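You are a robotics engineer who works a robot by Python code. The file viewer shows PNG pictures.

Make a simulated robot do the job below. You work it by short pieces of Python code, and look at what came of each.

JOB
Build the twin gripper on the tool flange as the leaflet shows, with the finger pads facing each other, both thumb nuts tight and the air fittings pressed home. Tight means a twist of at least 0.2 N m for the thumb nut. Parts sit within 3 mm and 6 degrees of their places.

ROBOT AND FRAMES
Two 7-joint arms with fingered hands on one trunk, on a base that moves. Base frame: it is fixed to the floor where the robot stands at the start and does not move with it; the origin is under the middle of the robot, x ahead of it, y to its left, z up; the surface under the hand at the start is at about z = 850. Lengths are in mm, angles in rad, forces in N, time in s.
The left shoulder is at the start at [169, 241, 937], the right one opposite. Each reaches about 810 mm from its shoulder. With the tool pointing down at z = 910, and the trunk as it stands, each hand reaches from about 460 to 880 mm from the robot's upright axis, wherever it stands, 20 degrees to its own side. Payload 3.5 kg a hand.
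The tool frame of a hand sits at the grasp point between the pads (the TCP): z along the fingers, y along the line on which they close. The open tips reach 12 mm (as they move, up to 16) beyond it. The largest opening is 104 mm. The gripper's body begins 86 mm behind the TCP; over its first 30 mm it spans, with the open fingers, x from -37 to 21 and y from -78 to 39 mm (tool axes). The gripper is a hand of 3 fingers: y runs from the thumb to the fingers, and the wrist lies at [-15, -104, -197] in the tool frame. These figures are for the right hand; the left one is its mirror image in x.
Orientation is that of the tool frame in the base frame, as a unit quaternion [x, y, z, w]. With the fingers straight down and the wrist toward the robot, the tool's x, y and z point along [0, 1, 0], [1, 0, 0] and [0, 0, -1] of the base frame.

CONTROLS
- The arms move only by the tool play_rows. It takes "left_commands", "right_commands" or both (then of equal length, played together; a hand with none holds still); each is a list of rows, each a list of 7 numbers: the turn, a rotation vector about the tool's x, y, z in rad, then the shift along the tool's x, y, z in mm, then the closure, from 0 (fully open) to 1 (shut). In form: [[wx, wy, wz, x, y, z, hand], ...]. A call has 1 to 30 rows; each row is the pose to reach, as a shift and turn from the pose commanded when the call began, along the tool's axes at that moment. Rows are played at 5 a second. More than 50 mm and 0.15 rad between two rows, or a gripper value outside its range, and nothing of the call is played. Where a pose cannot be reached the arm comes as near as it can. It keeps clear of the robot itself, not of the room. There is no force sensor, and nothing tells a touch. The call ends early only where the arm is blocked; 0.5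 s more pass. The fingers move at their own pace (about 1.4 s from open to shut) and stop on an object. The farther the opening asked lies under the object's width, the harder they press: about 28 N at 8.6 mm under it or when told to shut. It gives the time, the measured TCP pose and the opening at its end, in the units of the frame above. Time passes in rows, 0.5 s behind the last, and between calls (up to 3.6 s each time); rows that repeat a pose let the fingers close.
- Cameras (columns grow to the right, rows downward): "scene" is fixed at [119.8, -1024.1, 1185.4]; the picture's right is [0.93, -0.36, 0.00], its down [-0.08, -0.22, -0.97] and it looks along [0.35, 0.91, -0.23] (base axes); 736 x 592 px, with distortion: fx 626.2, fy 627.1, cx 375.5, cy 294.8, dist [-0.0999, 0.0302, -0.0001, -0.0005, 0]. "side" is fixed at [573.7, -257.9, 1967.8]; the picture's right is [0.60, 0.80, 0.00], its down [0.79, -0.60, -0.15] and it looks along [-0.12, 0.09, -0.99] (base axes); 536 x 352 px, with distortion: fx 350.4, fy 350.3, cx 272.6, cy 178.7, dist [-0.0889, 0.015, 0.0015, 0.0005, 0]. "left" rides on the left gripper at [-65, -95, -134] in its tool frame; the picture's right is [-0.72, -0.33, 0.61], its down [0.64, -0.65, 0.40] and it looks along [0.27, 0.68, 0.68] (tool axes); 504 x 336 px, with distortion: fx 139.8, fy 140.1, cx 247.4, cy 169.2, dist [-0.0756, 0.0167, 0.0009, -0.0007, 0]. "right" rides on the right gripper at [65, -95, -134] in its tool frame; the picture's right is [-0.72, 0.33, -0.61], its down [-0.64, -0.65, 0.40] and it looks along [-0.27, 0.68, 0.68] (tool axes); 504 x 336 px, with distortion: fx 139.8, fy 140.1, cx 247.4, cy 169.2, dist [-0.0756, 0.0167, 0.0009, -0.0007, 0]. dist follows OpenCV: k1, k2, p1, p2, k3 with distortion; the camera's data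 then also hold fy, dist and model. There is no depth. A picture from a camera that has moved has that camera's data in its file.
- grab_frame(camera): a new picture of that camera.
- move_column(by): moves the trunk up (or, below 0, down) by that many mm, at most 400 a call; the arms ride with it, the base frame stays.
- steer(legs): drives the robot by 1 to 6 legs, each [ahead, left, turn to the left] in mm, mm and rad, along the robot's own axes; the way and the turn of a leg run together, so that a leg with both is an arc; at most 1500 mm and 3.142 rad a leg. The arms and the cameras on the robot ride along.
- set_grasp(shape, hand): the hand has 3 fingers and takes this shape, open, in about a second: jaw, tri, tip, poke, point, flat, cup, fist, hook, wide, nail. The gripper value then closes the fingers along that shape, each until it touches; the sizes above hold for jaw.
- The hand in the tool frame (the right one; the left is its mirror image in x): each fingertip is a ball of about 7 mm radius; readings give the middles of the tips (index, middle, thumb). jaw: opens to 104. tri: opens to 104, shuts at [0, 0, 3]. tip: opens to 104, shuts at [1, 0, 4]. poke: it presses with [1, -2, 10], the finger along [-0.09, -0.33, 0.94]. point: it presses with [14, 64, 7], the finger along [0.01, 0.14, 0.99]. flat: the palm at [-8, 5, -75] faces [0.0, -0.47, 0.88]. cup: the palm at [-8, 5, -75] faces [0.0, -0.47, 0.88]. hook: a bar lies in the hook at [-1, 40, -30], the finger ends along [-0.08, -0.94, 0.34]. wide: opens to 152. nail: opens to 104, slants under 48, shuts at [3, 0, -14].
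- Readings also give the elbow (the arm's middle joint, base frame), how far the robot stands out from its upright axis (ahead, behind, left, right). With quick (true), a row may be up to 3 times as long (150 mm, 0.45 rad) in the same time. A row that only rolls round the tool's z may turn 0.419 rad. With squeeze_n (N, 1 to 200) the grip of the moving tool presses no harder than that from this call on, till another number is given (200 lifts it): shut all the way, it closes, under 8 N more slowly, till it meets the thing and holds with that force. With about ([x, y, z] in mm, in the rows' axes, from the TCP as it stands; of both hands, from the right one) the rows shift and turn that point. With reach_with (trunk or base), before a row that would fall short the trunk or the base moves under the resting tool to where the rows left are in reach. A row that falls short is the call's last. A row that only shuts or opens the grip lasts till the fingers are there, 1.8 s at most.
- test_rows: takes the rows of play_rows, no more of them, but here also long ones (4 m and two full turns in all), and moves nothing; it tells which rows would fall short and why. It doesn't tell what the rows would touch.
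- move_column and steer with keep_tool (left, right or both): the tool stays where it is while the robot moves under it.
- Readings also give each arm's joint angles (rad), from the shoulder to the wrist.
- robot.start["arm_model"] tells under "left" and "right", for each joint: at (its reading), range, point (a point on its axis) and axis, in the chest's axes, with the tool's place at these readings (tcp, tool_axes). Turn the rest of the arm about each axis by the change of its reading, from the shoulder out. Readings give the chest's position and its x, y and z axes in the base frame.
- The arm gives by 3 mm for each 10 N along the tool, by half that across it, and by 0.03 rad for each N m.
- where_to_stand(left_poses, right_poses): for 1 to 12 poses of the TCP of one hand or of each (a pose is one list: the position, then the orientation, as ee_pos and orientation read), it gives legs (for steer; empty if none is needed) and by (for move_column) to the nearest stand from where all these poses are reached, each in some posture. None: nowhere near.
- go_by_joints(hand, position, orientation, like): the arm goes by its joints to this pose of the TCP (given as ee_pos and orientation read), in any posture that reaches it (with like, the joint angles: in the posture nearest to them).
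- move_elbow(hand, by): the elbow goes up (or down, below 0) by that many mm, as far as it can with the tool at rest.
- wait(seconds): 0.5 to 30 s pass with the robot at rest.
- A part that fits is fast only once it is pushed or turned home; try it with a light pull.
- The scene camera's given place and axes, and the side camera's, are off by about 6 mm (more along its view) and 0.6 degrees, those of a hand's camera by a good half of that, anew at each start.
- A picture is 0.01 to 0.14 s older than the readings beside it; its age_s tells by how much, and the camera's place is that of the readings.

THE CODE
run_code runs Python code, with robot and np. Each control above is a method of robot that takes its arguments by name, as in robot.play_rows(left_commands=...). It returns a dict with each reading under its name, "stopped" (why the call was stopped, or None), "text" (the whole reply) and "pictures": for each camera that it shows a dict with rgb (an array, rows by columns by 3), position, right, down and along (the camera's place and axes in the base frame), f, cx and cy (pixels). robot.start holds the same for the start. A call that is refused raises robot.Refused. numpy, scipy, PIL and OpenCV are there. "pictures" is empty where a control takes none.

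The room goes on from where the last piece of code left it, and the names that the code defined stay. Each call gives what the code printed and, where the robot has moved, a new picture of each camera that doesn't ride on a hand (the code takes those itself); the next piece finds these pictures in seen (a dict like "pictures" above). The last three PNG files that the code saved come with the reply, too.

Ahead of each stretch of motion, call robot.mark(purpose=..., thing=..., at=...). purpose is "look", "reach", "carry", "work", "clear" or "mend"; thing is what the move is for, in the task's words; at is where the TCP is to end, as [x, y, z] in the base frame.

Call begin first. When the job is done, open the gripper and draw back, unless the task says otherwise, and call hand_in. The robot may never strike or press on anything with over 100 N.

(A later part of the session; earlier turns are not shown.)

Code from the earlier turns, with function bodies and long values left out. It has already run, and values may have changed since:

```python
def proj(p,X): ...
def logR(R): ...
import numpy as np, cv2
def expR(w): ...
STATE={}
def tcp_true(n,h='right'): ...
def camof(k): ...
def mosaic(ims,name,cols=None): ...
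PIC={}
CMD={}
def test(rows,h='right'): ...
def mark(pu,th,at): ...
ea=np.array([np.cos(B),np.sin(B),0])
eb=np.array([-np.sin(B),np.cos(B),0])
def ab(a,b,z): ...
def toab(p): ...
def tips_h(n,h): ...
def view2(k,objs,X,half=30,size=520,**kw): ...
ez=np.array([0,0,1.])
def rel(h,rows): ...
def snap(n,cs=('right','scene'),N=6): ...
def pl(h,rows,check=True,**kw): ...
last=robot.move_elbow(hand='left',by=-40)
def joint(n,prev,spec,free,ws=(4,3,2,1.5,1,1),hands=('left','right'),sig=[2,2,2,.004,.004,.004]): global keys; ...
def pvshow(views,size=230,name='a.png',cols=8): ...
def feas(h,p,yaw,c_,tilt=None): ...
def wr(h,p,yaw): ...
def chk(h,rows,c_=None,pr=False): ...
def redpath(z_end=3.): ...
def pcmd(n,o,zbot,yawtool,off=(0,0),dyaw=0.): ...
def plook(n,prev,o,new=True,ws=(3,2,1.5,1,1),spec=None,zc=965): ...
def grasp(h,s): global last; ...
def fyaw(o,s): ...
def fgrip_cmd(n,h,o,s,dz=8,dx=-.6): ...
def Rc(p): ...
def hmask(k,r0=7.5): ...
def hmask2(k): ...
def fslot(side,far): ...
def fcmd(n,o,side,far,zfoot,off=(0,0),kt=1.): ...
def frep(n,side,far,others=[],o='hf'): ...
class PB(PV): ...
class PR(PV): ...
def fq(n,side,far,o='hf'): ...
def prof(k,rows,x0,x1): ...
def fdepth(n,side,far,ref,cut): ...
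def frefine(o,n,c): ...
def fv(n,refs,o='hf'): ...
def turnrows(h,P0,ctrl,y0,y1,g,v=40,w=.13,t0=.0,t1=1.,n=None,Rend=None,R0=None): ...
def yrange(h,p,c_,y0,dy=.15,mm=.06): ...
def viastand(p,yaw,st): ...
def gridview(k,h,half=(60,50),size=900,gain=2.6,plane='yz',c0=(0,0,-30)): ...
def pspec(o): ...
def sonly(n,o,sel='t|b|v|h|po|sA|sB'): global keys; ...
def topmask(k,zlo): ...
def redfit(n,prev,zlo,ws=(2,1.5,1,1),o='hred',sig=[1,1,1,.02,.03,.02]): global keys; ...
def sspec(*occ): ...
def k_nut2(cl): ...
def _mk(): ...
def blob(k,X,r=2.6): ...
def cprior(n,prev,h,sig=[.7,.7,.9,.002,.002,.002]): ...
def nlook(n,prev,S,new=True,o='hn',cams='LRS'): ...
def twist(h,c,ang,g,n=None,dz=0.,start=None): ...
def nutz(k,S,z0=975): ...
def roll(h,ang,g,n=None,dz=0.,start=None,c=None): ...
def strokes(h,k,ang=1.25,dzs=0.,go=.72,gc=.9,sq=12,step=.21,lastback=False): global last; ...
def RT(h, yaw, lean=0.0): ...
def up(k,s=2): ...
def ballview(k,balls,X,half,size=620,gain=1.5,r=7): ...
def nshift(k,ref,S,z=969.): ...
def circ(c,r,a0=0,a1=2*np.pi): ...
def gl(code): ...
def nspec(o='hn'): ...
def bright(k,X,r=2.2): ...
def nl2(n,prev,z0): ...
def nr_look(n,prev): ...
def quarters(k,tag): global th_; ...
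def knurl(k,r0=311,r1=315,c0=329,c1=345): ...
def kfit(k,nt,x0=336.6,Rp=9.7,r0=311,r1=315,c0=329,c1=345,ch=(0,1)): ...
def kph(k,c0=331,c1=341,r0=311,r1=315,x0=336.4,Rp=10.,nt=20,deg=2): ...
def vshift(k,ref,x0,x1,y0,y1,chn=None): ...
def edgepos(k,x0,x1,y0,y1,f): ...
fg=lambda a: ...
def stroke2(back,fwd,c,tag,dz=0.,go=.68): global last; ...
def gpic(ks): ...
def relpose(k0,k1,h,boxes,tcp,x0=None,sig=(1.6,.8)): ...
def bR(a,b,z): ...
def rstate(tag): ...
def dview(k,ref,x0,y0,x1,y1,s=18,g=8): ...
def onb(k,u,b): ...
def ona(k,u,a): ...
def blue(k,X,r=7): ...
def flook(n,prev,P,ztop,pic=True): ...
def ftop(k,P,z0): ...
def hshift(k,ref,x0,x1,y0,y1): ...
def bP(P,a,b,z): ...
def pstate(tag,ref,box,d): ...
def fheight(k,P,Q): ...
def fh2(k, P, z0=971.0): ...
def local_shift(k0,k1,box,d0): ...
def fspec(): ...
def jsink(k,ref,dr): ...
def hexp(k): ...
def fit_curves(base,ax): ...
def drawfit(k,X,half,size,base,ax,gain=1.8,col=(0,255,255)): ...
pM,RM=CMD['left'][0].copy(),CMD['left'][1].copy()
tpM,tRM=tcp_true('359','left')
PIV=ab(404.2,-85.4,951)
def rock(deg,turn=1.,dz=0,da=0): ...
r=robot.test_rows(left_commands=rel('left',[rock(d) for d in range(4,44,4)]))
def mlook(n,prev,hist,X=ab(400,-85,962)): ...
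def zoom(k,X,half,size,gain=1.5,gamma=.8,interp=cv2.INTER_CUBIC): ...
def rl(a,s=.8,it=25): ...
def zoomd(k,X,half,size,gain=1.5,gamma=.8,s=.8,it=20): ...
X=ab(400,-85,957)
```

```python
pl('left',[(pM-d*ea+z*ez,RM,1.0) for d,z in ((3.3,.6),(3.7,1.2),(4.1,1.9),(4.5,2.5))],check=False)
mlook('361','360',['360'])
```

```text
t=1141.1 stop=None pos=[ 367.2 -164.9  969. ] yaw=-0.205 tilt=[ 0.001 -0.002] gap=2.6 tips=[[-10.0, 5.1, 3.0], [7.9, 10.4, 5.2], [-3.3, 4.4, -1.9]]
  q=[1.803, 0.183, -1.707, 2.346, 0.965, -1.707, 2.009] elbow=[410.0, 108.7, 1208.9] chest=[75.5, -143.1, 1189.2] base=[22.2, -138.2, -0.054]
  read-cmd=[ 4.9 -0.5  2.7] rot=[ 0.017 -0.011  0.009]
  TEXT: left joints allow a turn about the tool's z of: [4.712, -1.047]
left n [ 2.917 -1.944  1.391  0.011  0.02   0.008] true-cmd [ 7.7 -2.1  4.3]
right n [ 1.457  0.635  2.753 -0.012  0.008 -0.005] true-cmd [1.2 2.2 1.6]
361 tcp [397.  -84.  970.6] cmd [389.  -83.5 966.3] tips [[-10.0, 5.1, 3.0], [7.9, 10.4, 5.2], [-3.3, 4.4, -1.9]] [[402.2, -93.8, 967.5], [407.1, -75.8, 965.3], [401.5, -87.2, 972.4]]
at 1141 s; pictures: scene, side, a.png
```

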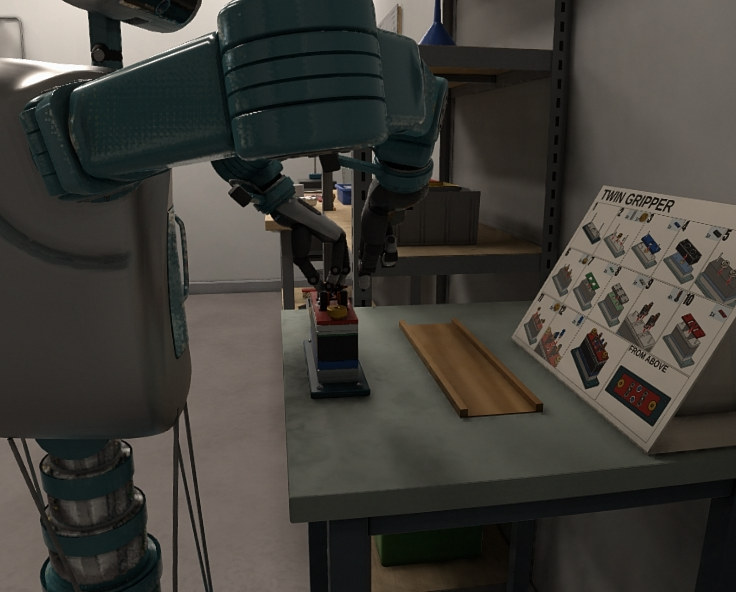

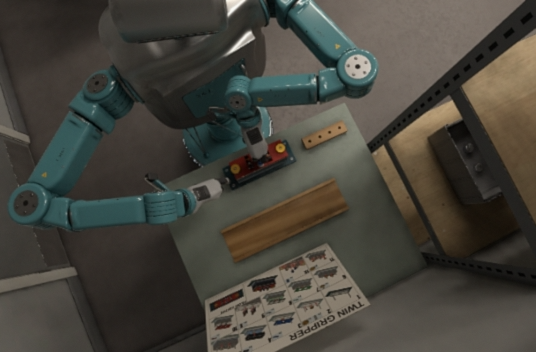

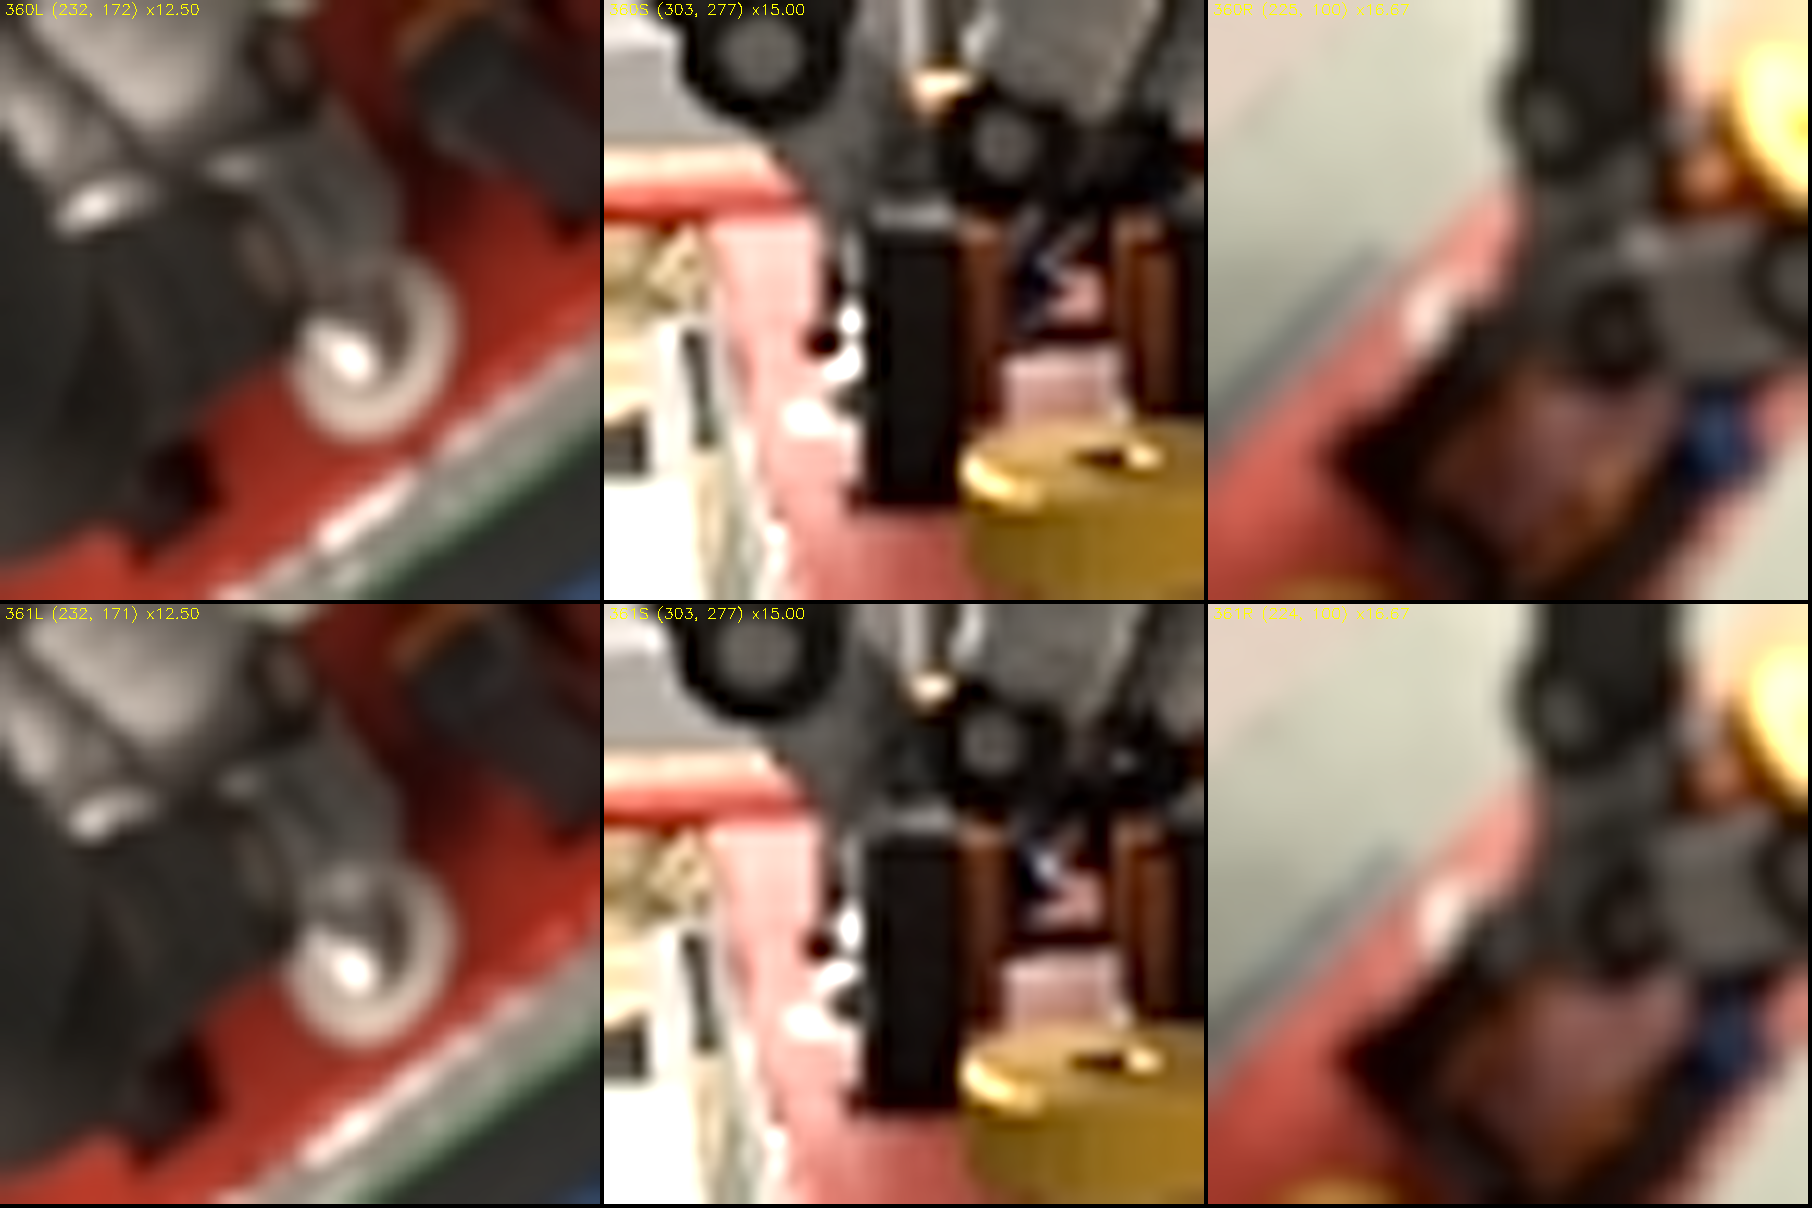

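```python
print(test([(pM-d*ea+3*ez,RM,1.0) for d in range(5,24,2)],'left'))
pl('left',[(pM-d*ea+z*ez,RM,1.0) for d,z in ((5.1,2.6),(5.7,2.7),(6.4,2.8),(7,2.9))],check=False)
mlook('362','361',['361'])
```

```text
True
t=1142.4 stop=None pos=[ 366.2 -167.1  969.9] yaw=-0.203 tilt=[ 0.001 -0.004] gap=2.9 tips=[[-8.1, 4.6, 3.0], [9.2, 9.7, 3.5], [-0.8, 4.3, -2.3]]
  q=[1.801, 0.18, -1.703, 2.349, 0.965, -1.71, 2.018] elbow=[411.2, 105.8, 1207.6] chest=[76.3, -142.2, 1188.8] base=[22.2, -138.2, -0.054]
  read-cmd=[ 6.4 -3.2  3.2] rot=[ 0.014 -0.01   0.012]
  TEXT: left joints allow a turn about the tool's z of: [4.712, -1.047]
left n [4.014 0.993 0.155 0.014 0.019 0.009] true-cmd [ 9.8 -2.7  2.7]
right n [ 0.592  1.097  3.416 -0.012  0.006 -0.004] true-cmd [1.5 1.9 1.4]
362 tcp [396.6 -84.1 969.5] cmd [386.5 -83.5 966.7] tips [[-8.1, 4.6, 3.0], [9.2, 9.7, 3.5], [-0.8, 4.3, -2.3]] [[401.3, -92.1, 966.3], [406.0, -74.7, 965.8], [400.9, -84.8, 971.7]]
at 1142 s; pictures: scene, side, a.png
```

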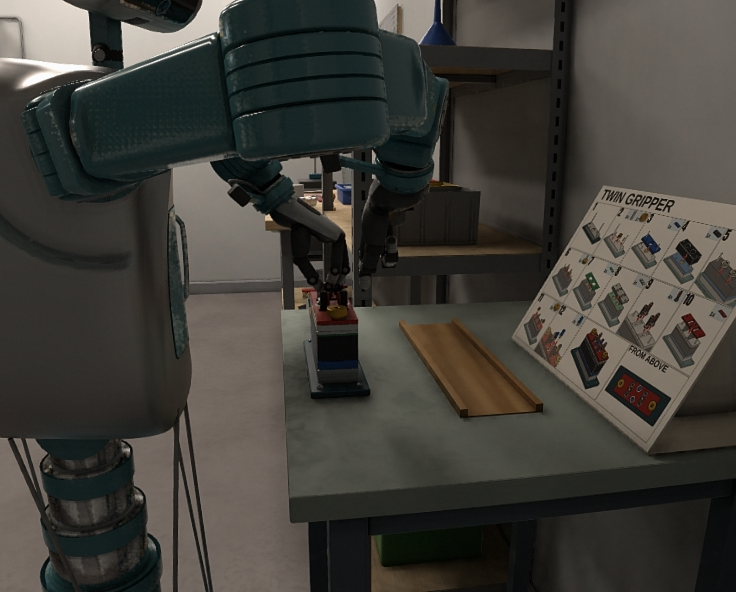

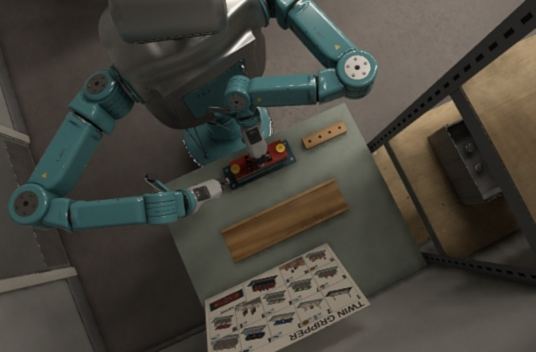

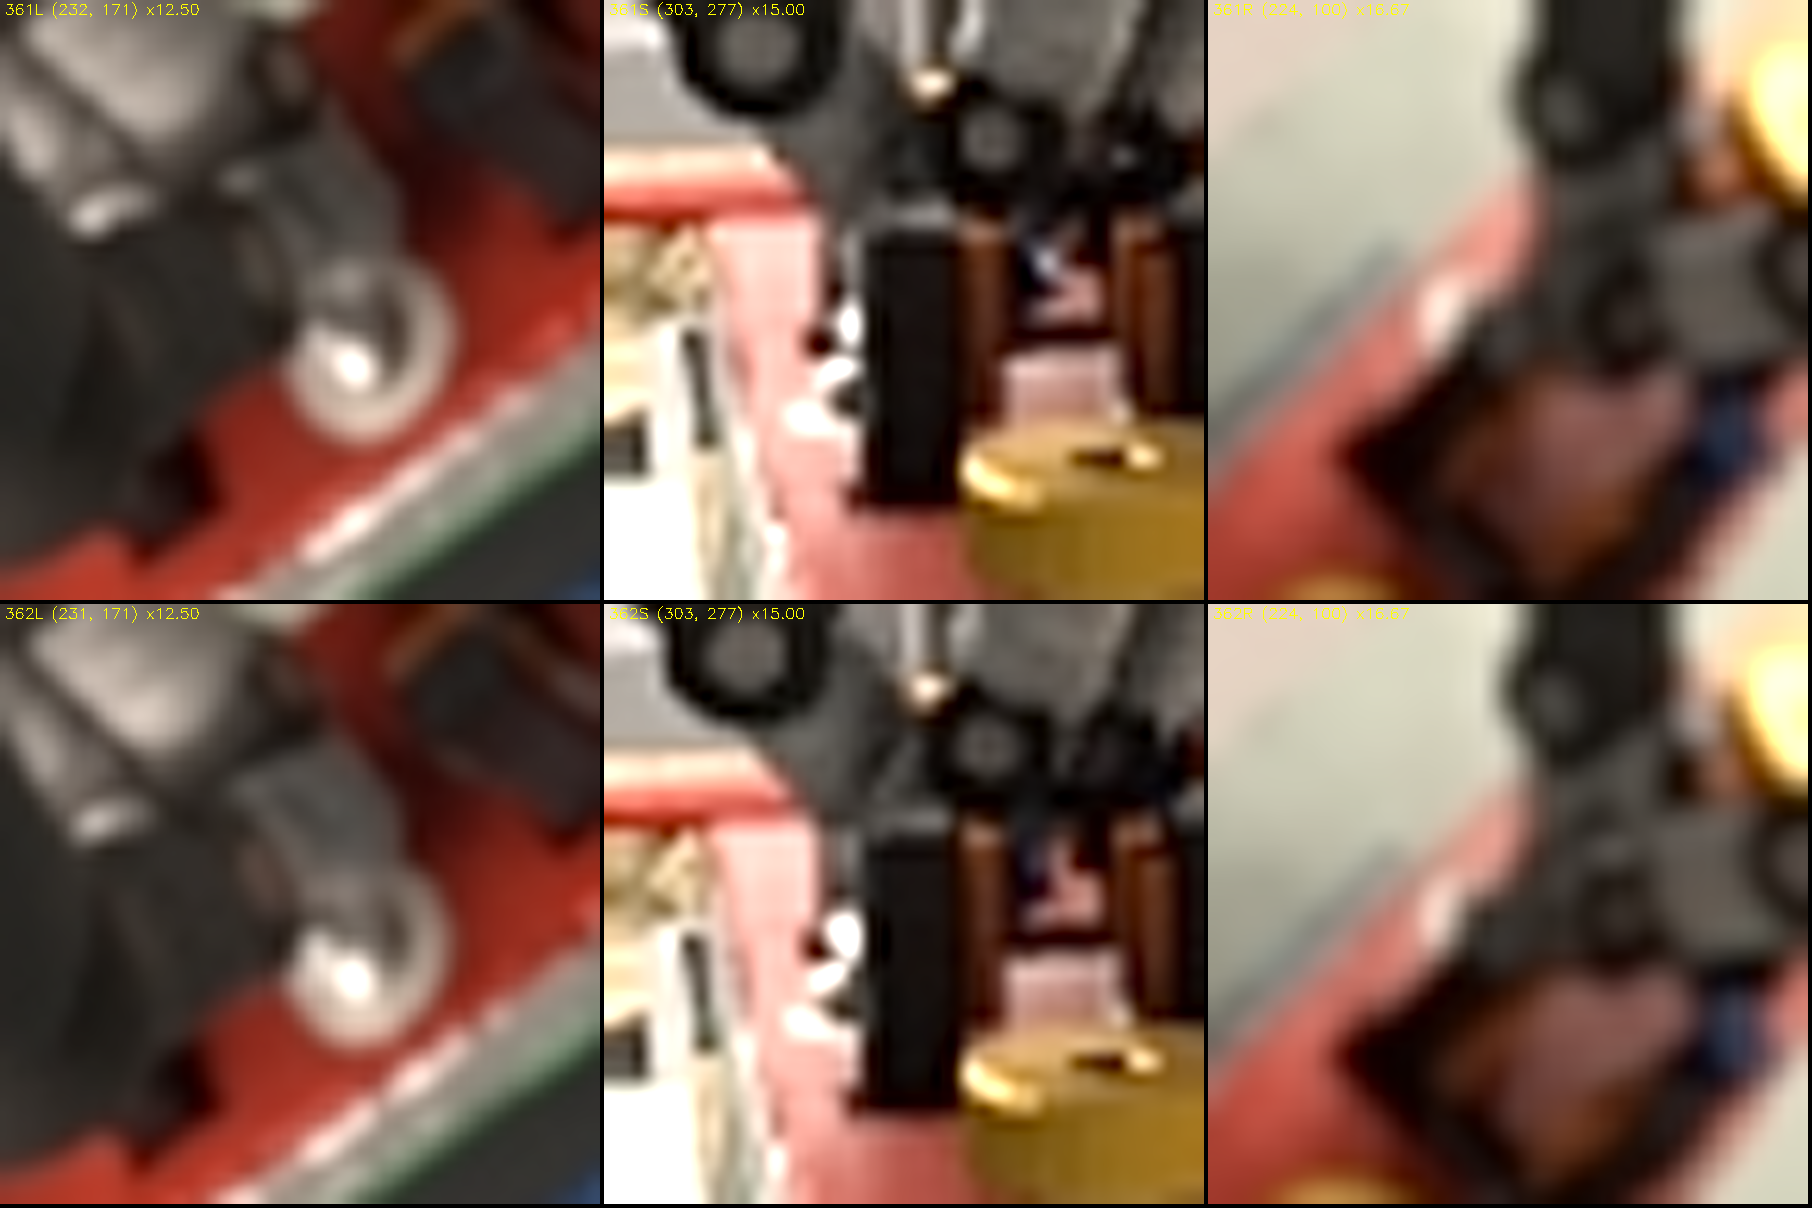

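```python
pl('left',[(pM-d*ea+z*ez,RM,1.0) for d,z in ((7.6,2.9),(8.2,2.9),(8.9,2.9),(9.5,2.9))],check=False)
mlook('363','362',['362'])
```

```text
t=1143.7 stop=None pos=[ 366.8 -166.   969.7] yaw=-0.203 tilt=[ 0.002 -0.006] gap=4.5 tips=[[-8.8, 6.4, 3.7], [9.9, 10.7, 5.0], [-1.3, 3.6, -2.1]]
  q=[1.801, 0.18, -1.703, 2.356, 0.963, -1.717, 2.025] elbow=[411.2, 105.8, 1207.6] chest=[76.5, -142.2, 1188.8] base=[22.2, -138.2, -0.054]
  read-cmd=[ 9.4 -2.7  3. ] rot=[ 0.012 -0.012  0.012]
  TEXT: left joints allow a turn about the tool's z of: [4.712, -1.047]
left n [3.137 0.748 0.264 0.015 0.021 0.011] true-cmd [11.1 -2.4  3.1]
right n [ 0.524  1.002  3.61  -0.012  0.006 -0.004] true-cmd [1.7 1.9 1.4]
363 tcp [395.3 -83.5 969.8] cmd [384.  -83.5 966.7] tips [[-8.8, 6.4, 3.7], [9.9, 10.7, 5.0], [-1.3, 3.6, -2.1]] [[401.9, -92.2, 966.0], [405.7, -73.4, 964.7], [399.0, -84.8, 971.9]]
at 1144 s; pictures: scene, side, a.png
```

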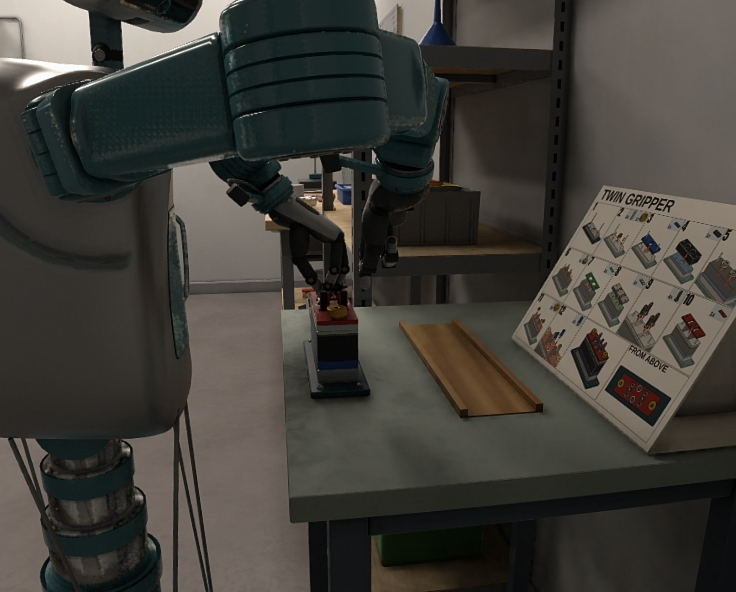

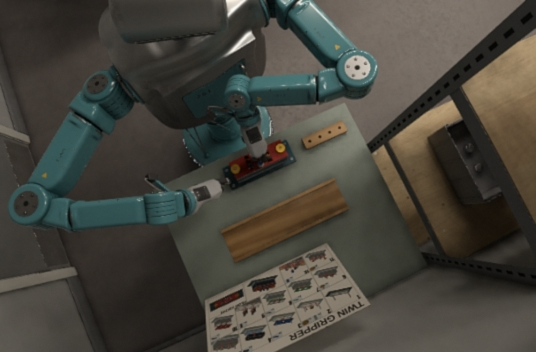

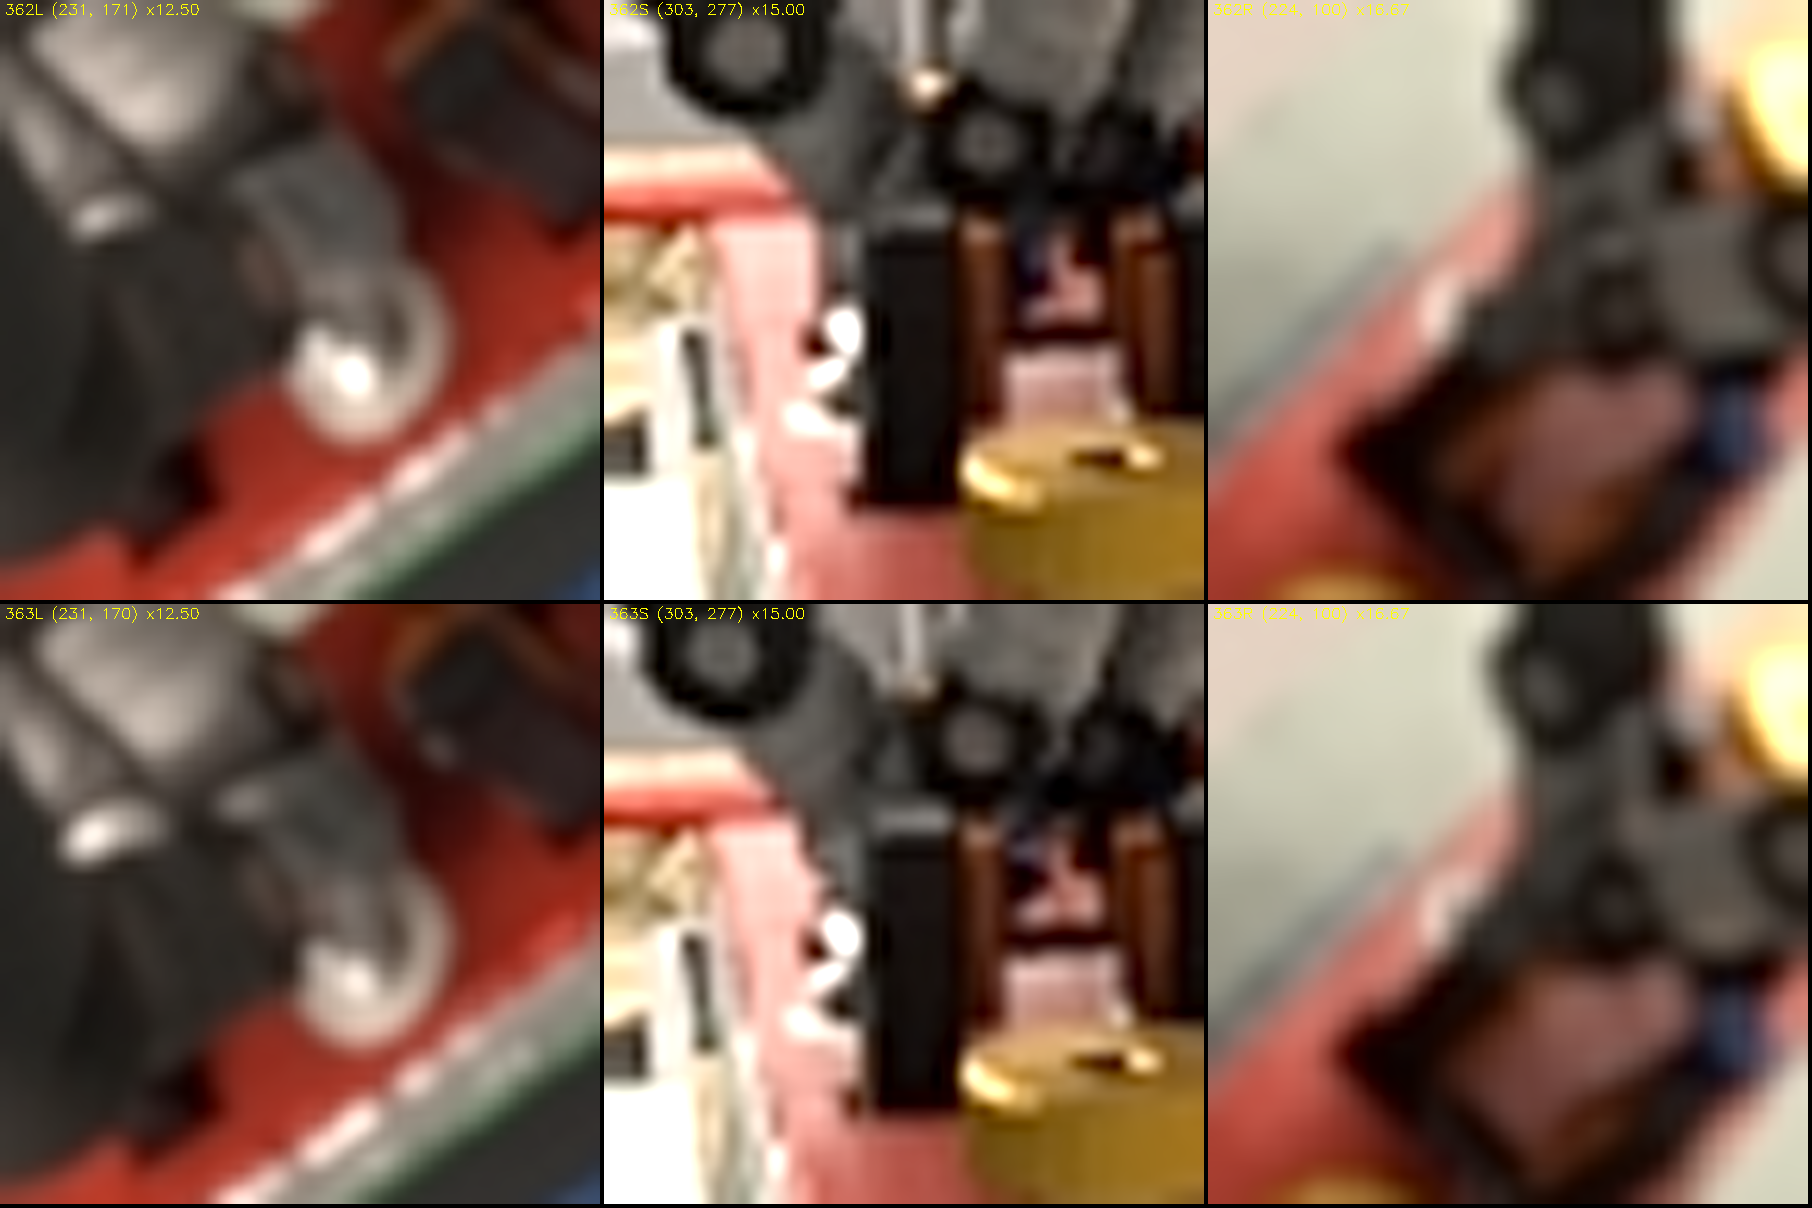

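```python
pl('left',[(pM-9.5*ea+2.9*ez,RM,1.0)]*2,check=False,squeeze_n=17)
mlook('364','363',['363'])
```

```text
t=1144.6 stop=None pos=[ 364.1 -165.2  969.8] yaw=-0.203 tilt=[ 0.004 -0.005] gap=4.6 tips=[[-8.6, 5.8, 4.2], [9.3, 12.0, 4.6], [-1.3, -1.0, 0.1]]
  q=[1.801, 0.178, -1.702, 2.358, 0.967, -1.717, 2.025] elbow=[411.8, 106.8, 1209.5] chest=[76.1, -142.0, 1188.8] base=[22.2, -138.2, -0.054]
  read-cmd=[ 6.7 -1.9  3.1] rot=[ 0.014 -0.013  0.012]
  TEXT: left joints allow a turn about the tool's z of: [4.712, -1.047]
left n [ 4.365  0.979 -0.004  0.013  0.018  0.012] true-cmd [10.7 -1.6  3. ]
right n [ 0.476  0.74   3.741 -0.012  0.006 -0.005] true-cmd [1.3 1.8 1.6]
364 tcp [394.7 -82.8 969.7] cmd [384.  -83.5 966.7] tips [[-8.6, 5.8, 4.2], [9.3, 12.0, 4.6], [-1.3, -1.0, 0.1]] [[400.7, -91.2, 965.3], [406.4, -73.2, 965.0], [393.8, -84.1, 969.6]]
at 1145 s; pictures: scene, side, a.png
```

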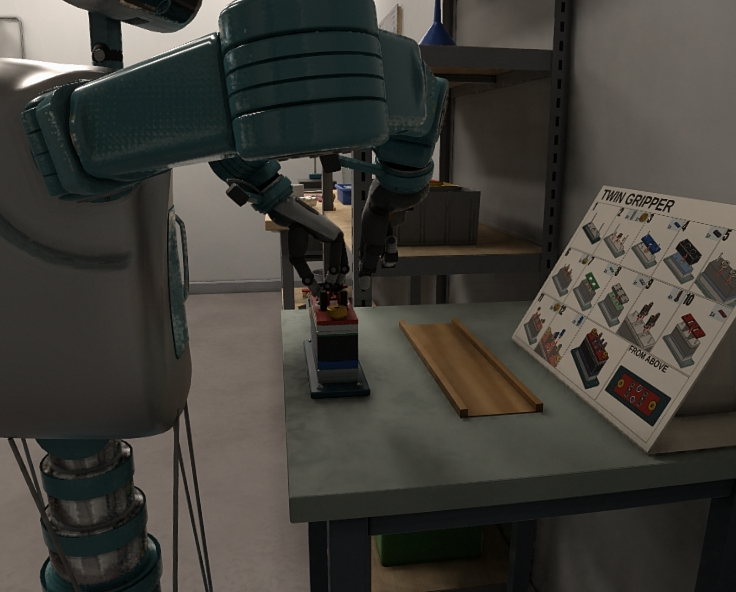

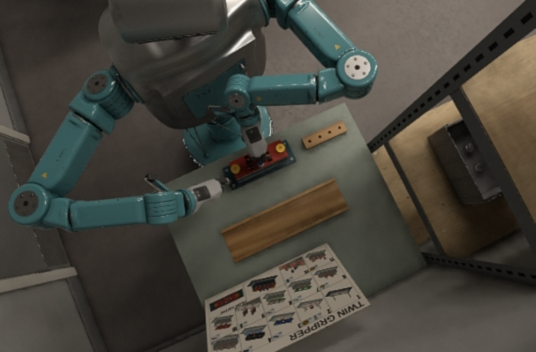

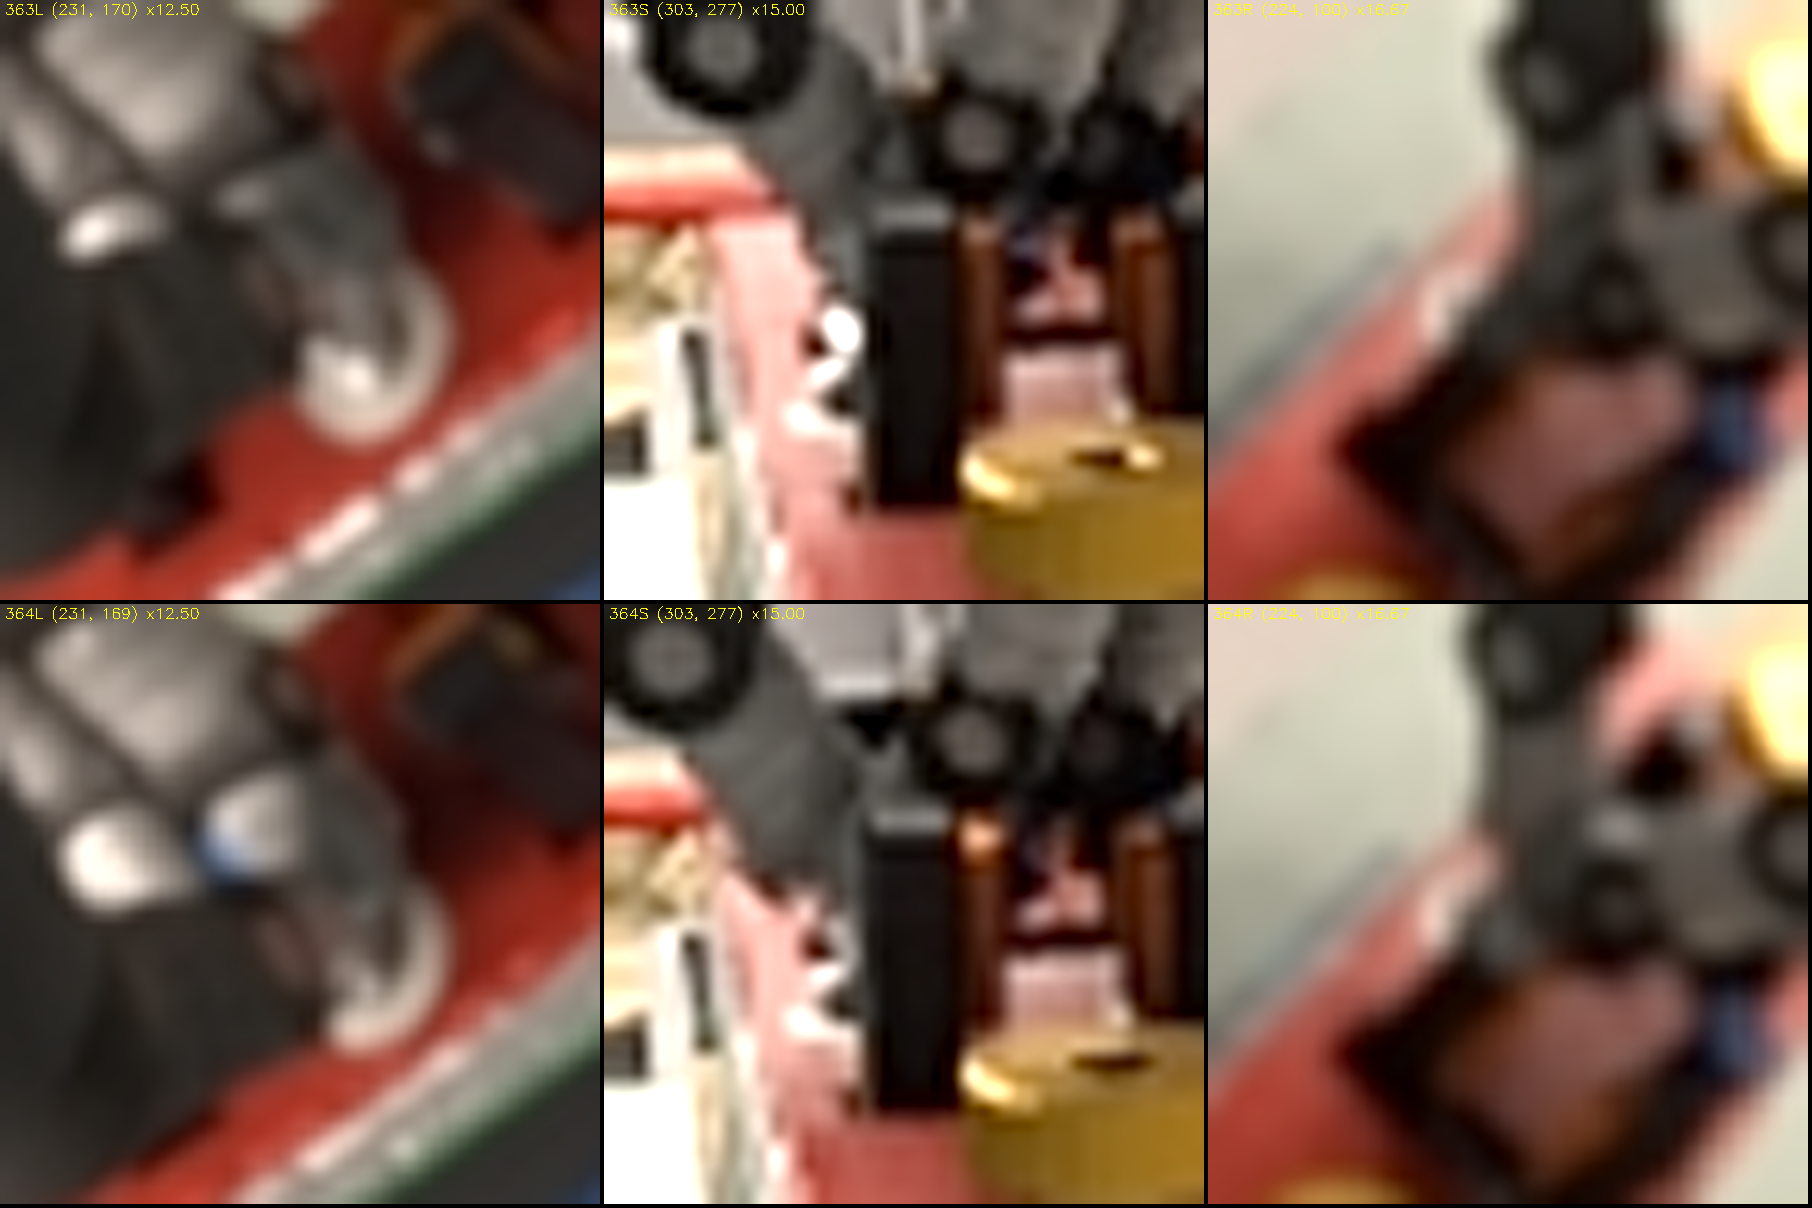

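```python
pl('left',[(pM-9.5*ea+z*ez,RM,1.0) for z in (3.5,4.1,4.7,5.3)],check=False)
mlook('365','364',['364'])
```

```text
t=1146.0 stop=None pos=[ 364.4 -165.9  970.6] yaw=-0.203 tilt=[ 0.003 -0.003] gap=2.3 tips=[[-8.6, 5.8, 4.2], [9.5, 12.8, 5.1], [-0.3, -3.5, 0.9]]
  q=[1.803, 0.18, -1.7, 2.358, 0.97, -1.717, 2.023] elbow=[411.8, 106.8, 1209.5] chest=[76.0, -141.9, 1188.8] base=[22.1, -138.1, -0.054]
  read-cmd=[ 7.  -2.6  1.5] rot=[ 0.015 -0.012  0.012]
  TEXT: left joints allow a turn about the tool's z of: [4.712, -1.047]
left n [3.843 1.483 0.448 0.011 0.016 0.01 ] true-cmd [ 9.8 -1.1  1.6]
right n [ 0.306  0.667  3.663 -0.011  0.005 -0.005] true-cmd [1.  1.9 1.7]
365 tcp [393.8 -82.5 970.7] cmd [384.  -83.5 969.1] tips [[-8.6, 5.8, 4.2], [9.5, 12.8, 5.1], [-0.3, -3.5, 0.9]] [[399.7, -91.0, 966.4], [406.3, -72.7, 965.5], [390.3, -82.9, 969.9]]
at 1146 s; pictures: scene, side, a.png
```

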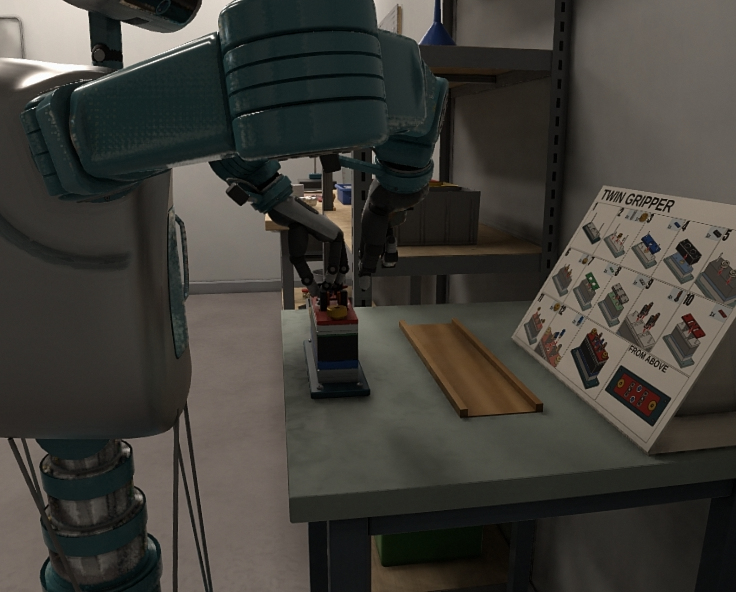

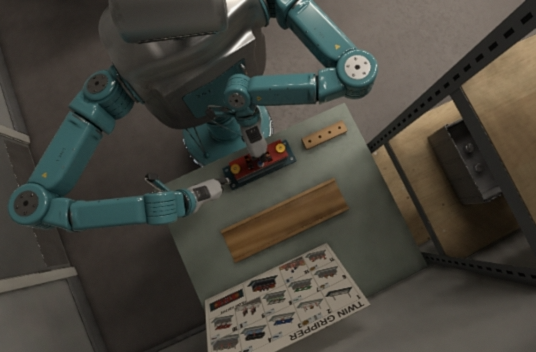

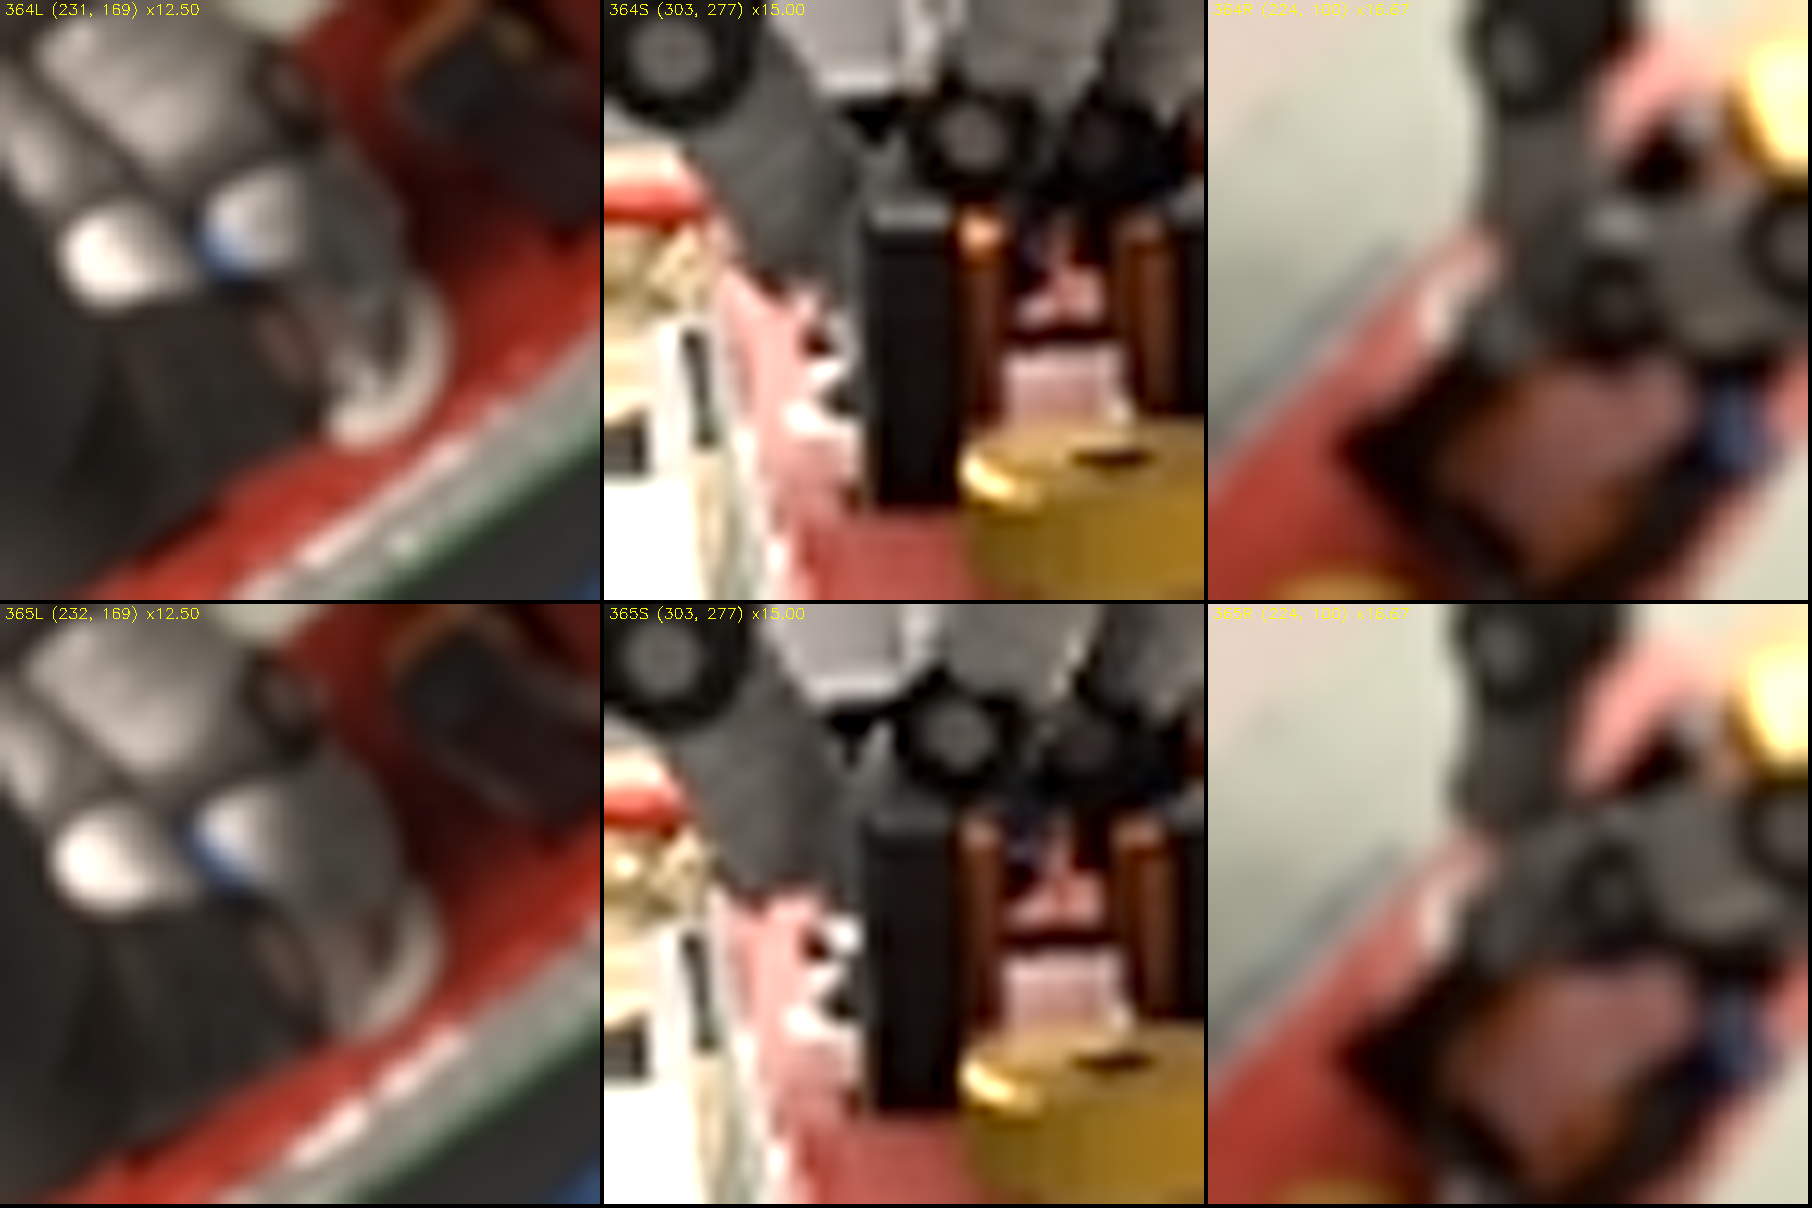

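```python
pl('left',[(pM-d*ea+z*ez,RM,1.0) for d,z in ((10.1,5.5),(10.7,5.7),(11.4,5.9),(12,6.1))],check=False)
mlook('366','365',['365'])
```

```text
t=1147.1 stop=None pos=[ 362.5 -164.1  972. ] yaw=-0.203 tilt=[ 0.001 -0.002] gap=3.4 tips=[[-9.2, 6.7, 4.0], [8.4, 13.8, 5.4], [-1.6, -3.2, 1.0]]
  q=[1.803, 0.175, -1.696, 2.365, 0.974, -1.728, 2.032] elbow=[409.3, 106.3, 1207.8] chest=[76.4, -141.9, 1188.8] base=[22.2, -138.2, -0.054]
  read-cmd=[ 7.5 -1.3  2.1] rot=[ 0.017 -0.011  0.012]
  TEXT: left joints allow a turn about the tool's z of: [0.175, -1.047]
left n [3.431 0.728 0.297 0.013 0.016 0.011] true-cmd [10.6 -1.4  1.5]
right n [ 0.228  0.543  3.853 -0.01   0.005 -0.004] true-cmd [1.3 1.7 1.7]
366 tcp [392.2 -82.7 971.5] cmd [381.5 -83.5 969.9] tips [[-9.2, 6.7, 4.0], [8.4, 13.8, 5.4], [-1.6, -3.2, 1.0]] [[399.0, -91.7, 967.3], [405.7, -73.9, 965.9], [389.0, -84.3, 970.5]]
at 1147 s; pictures: scene, side, a.png
```

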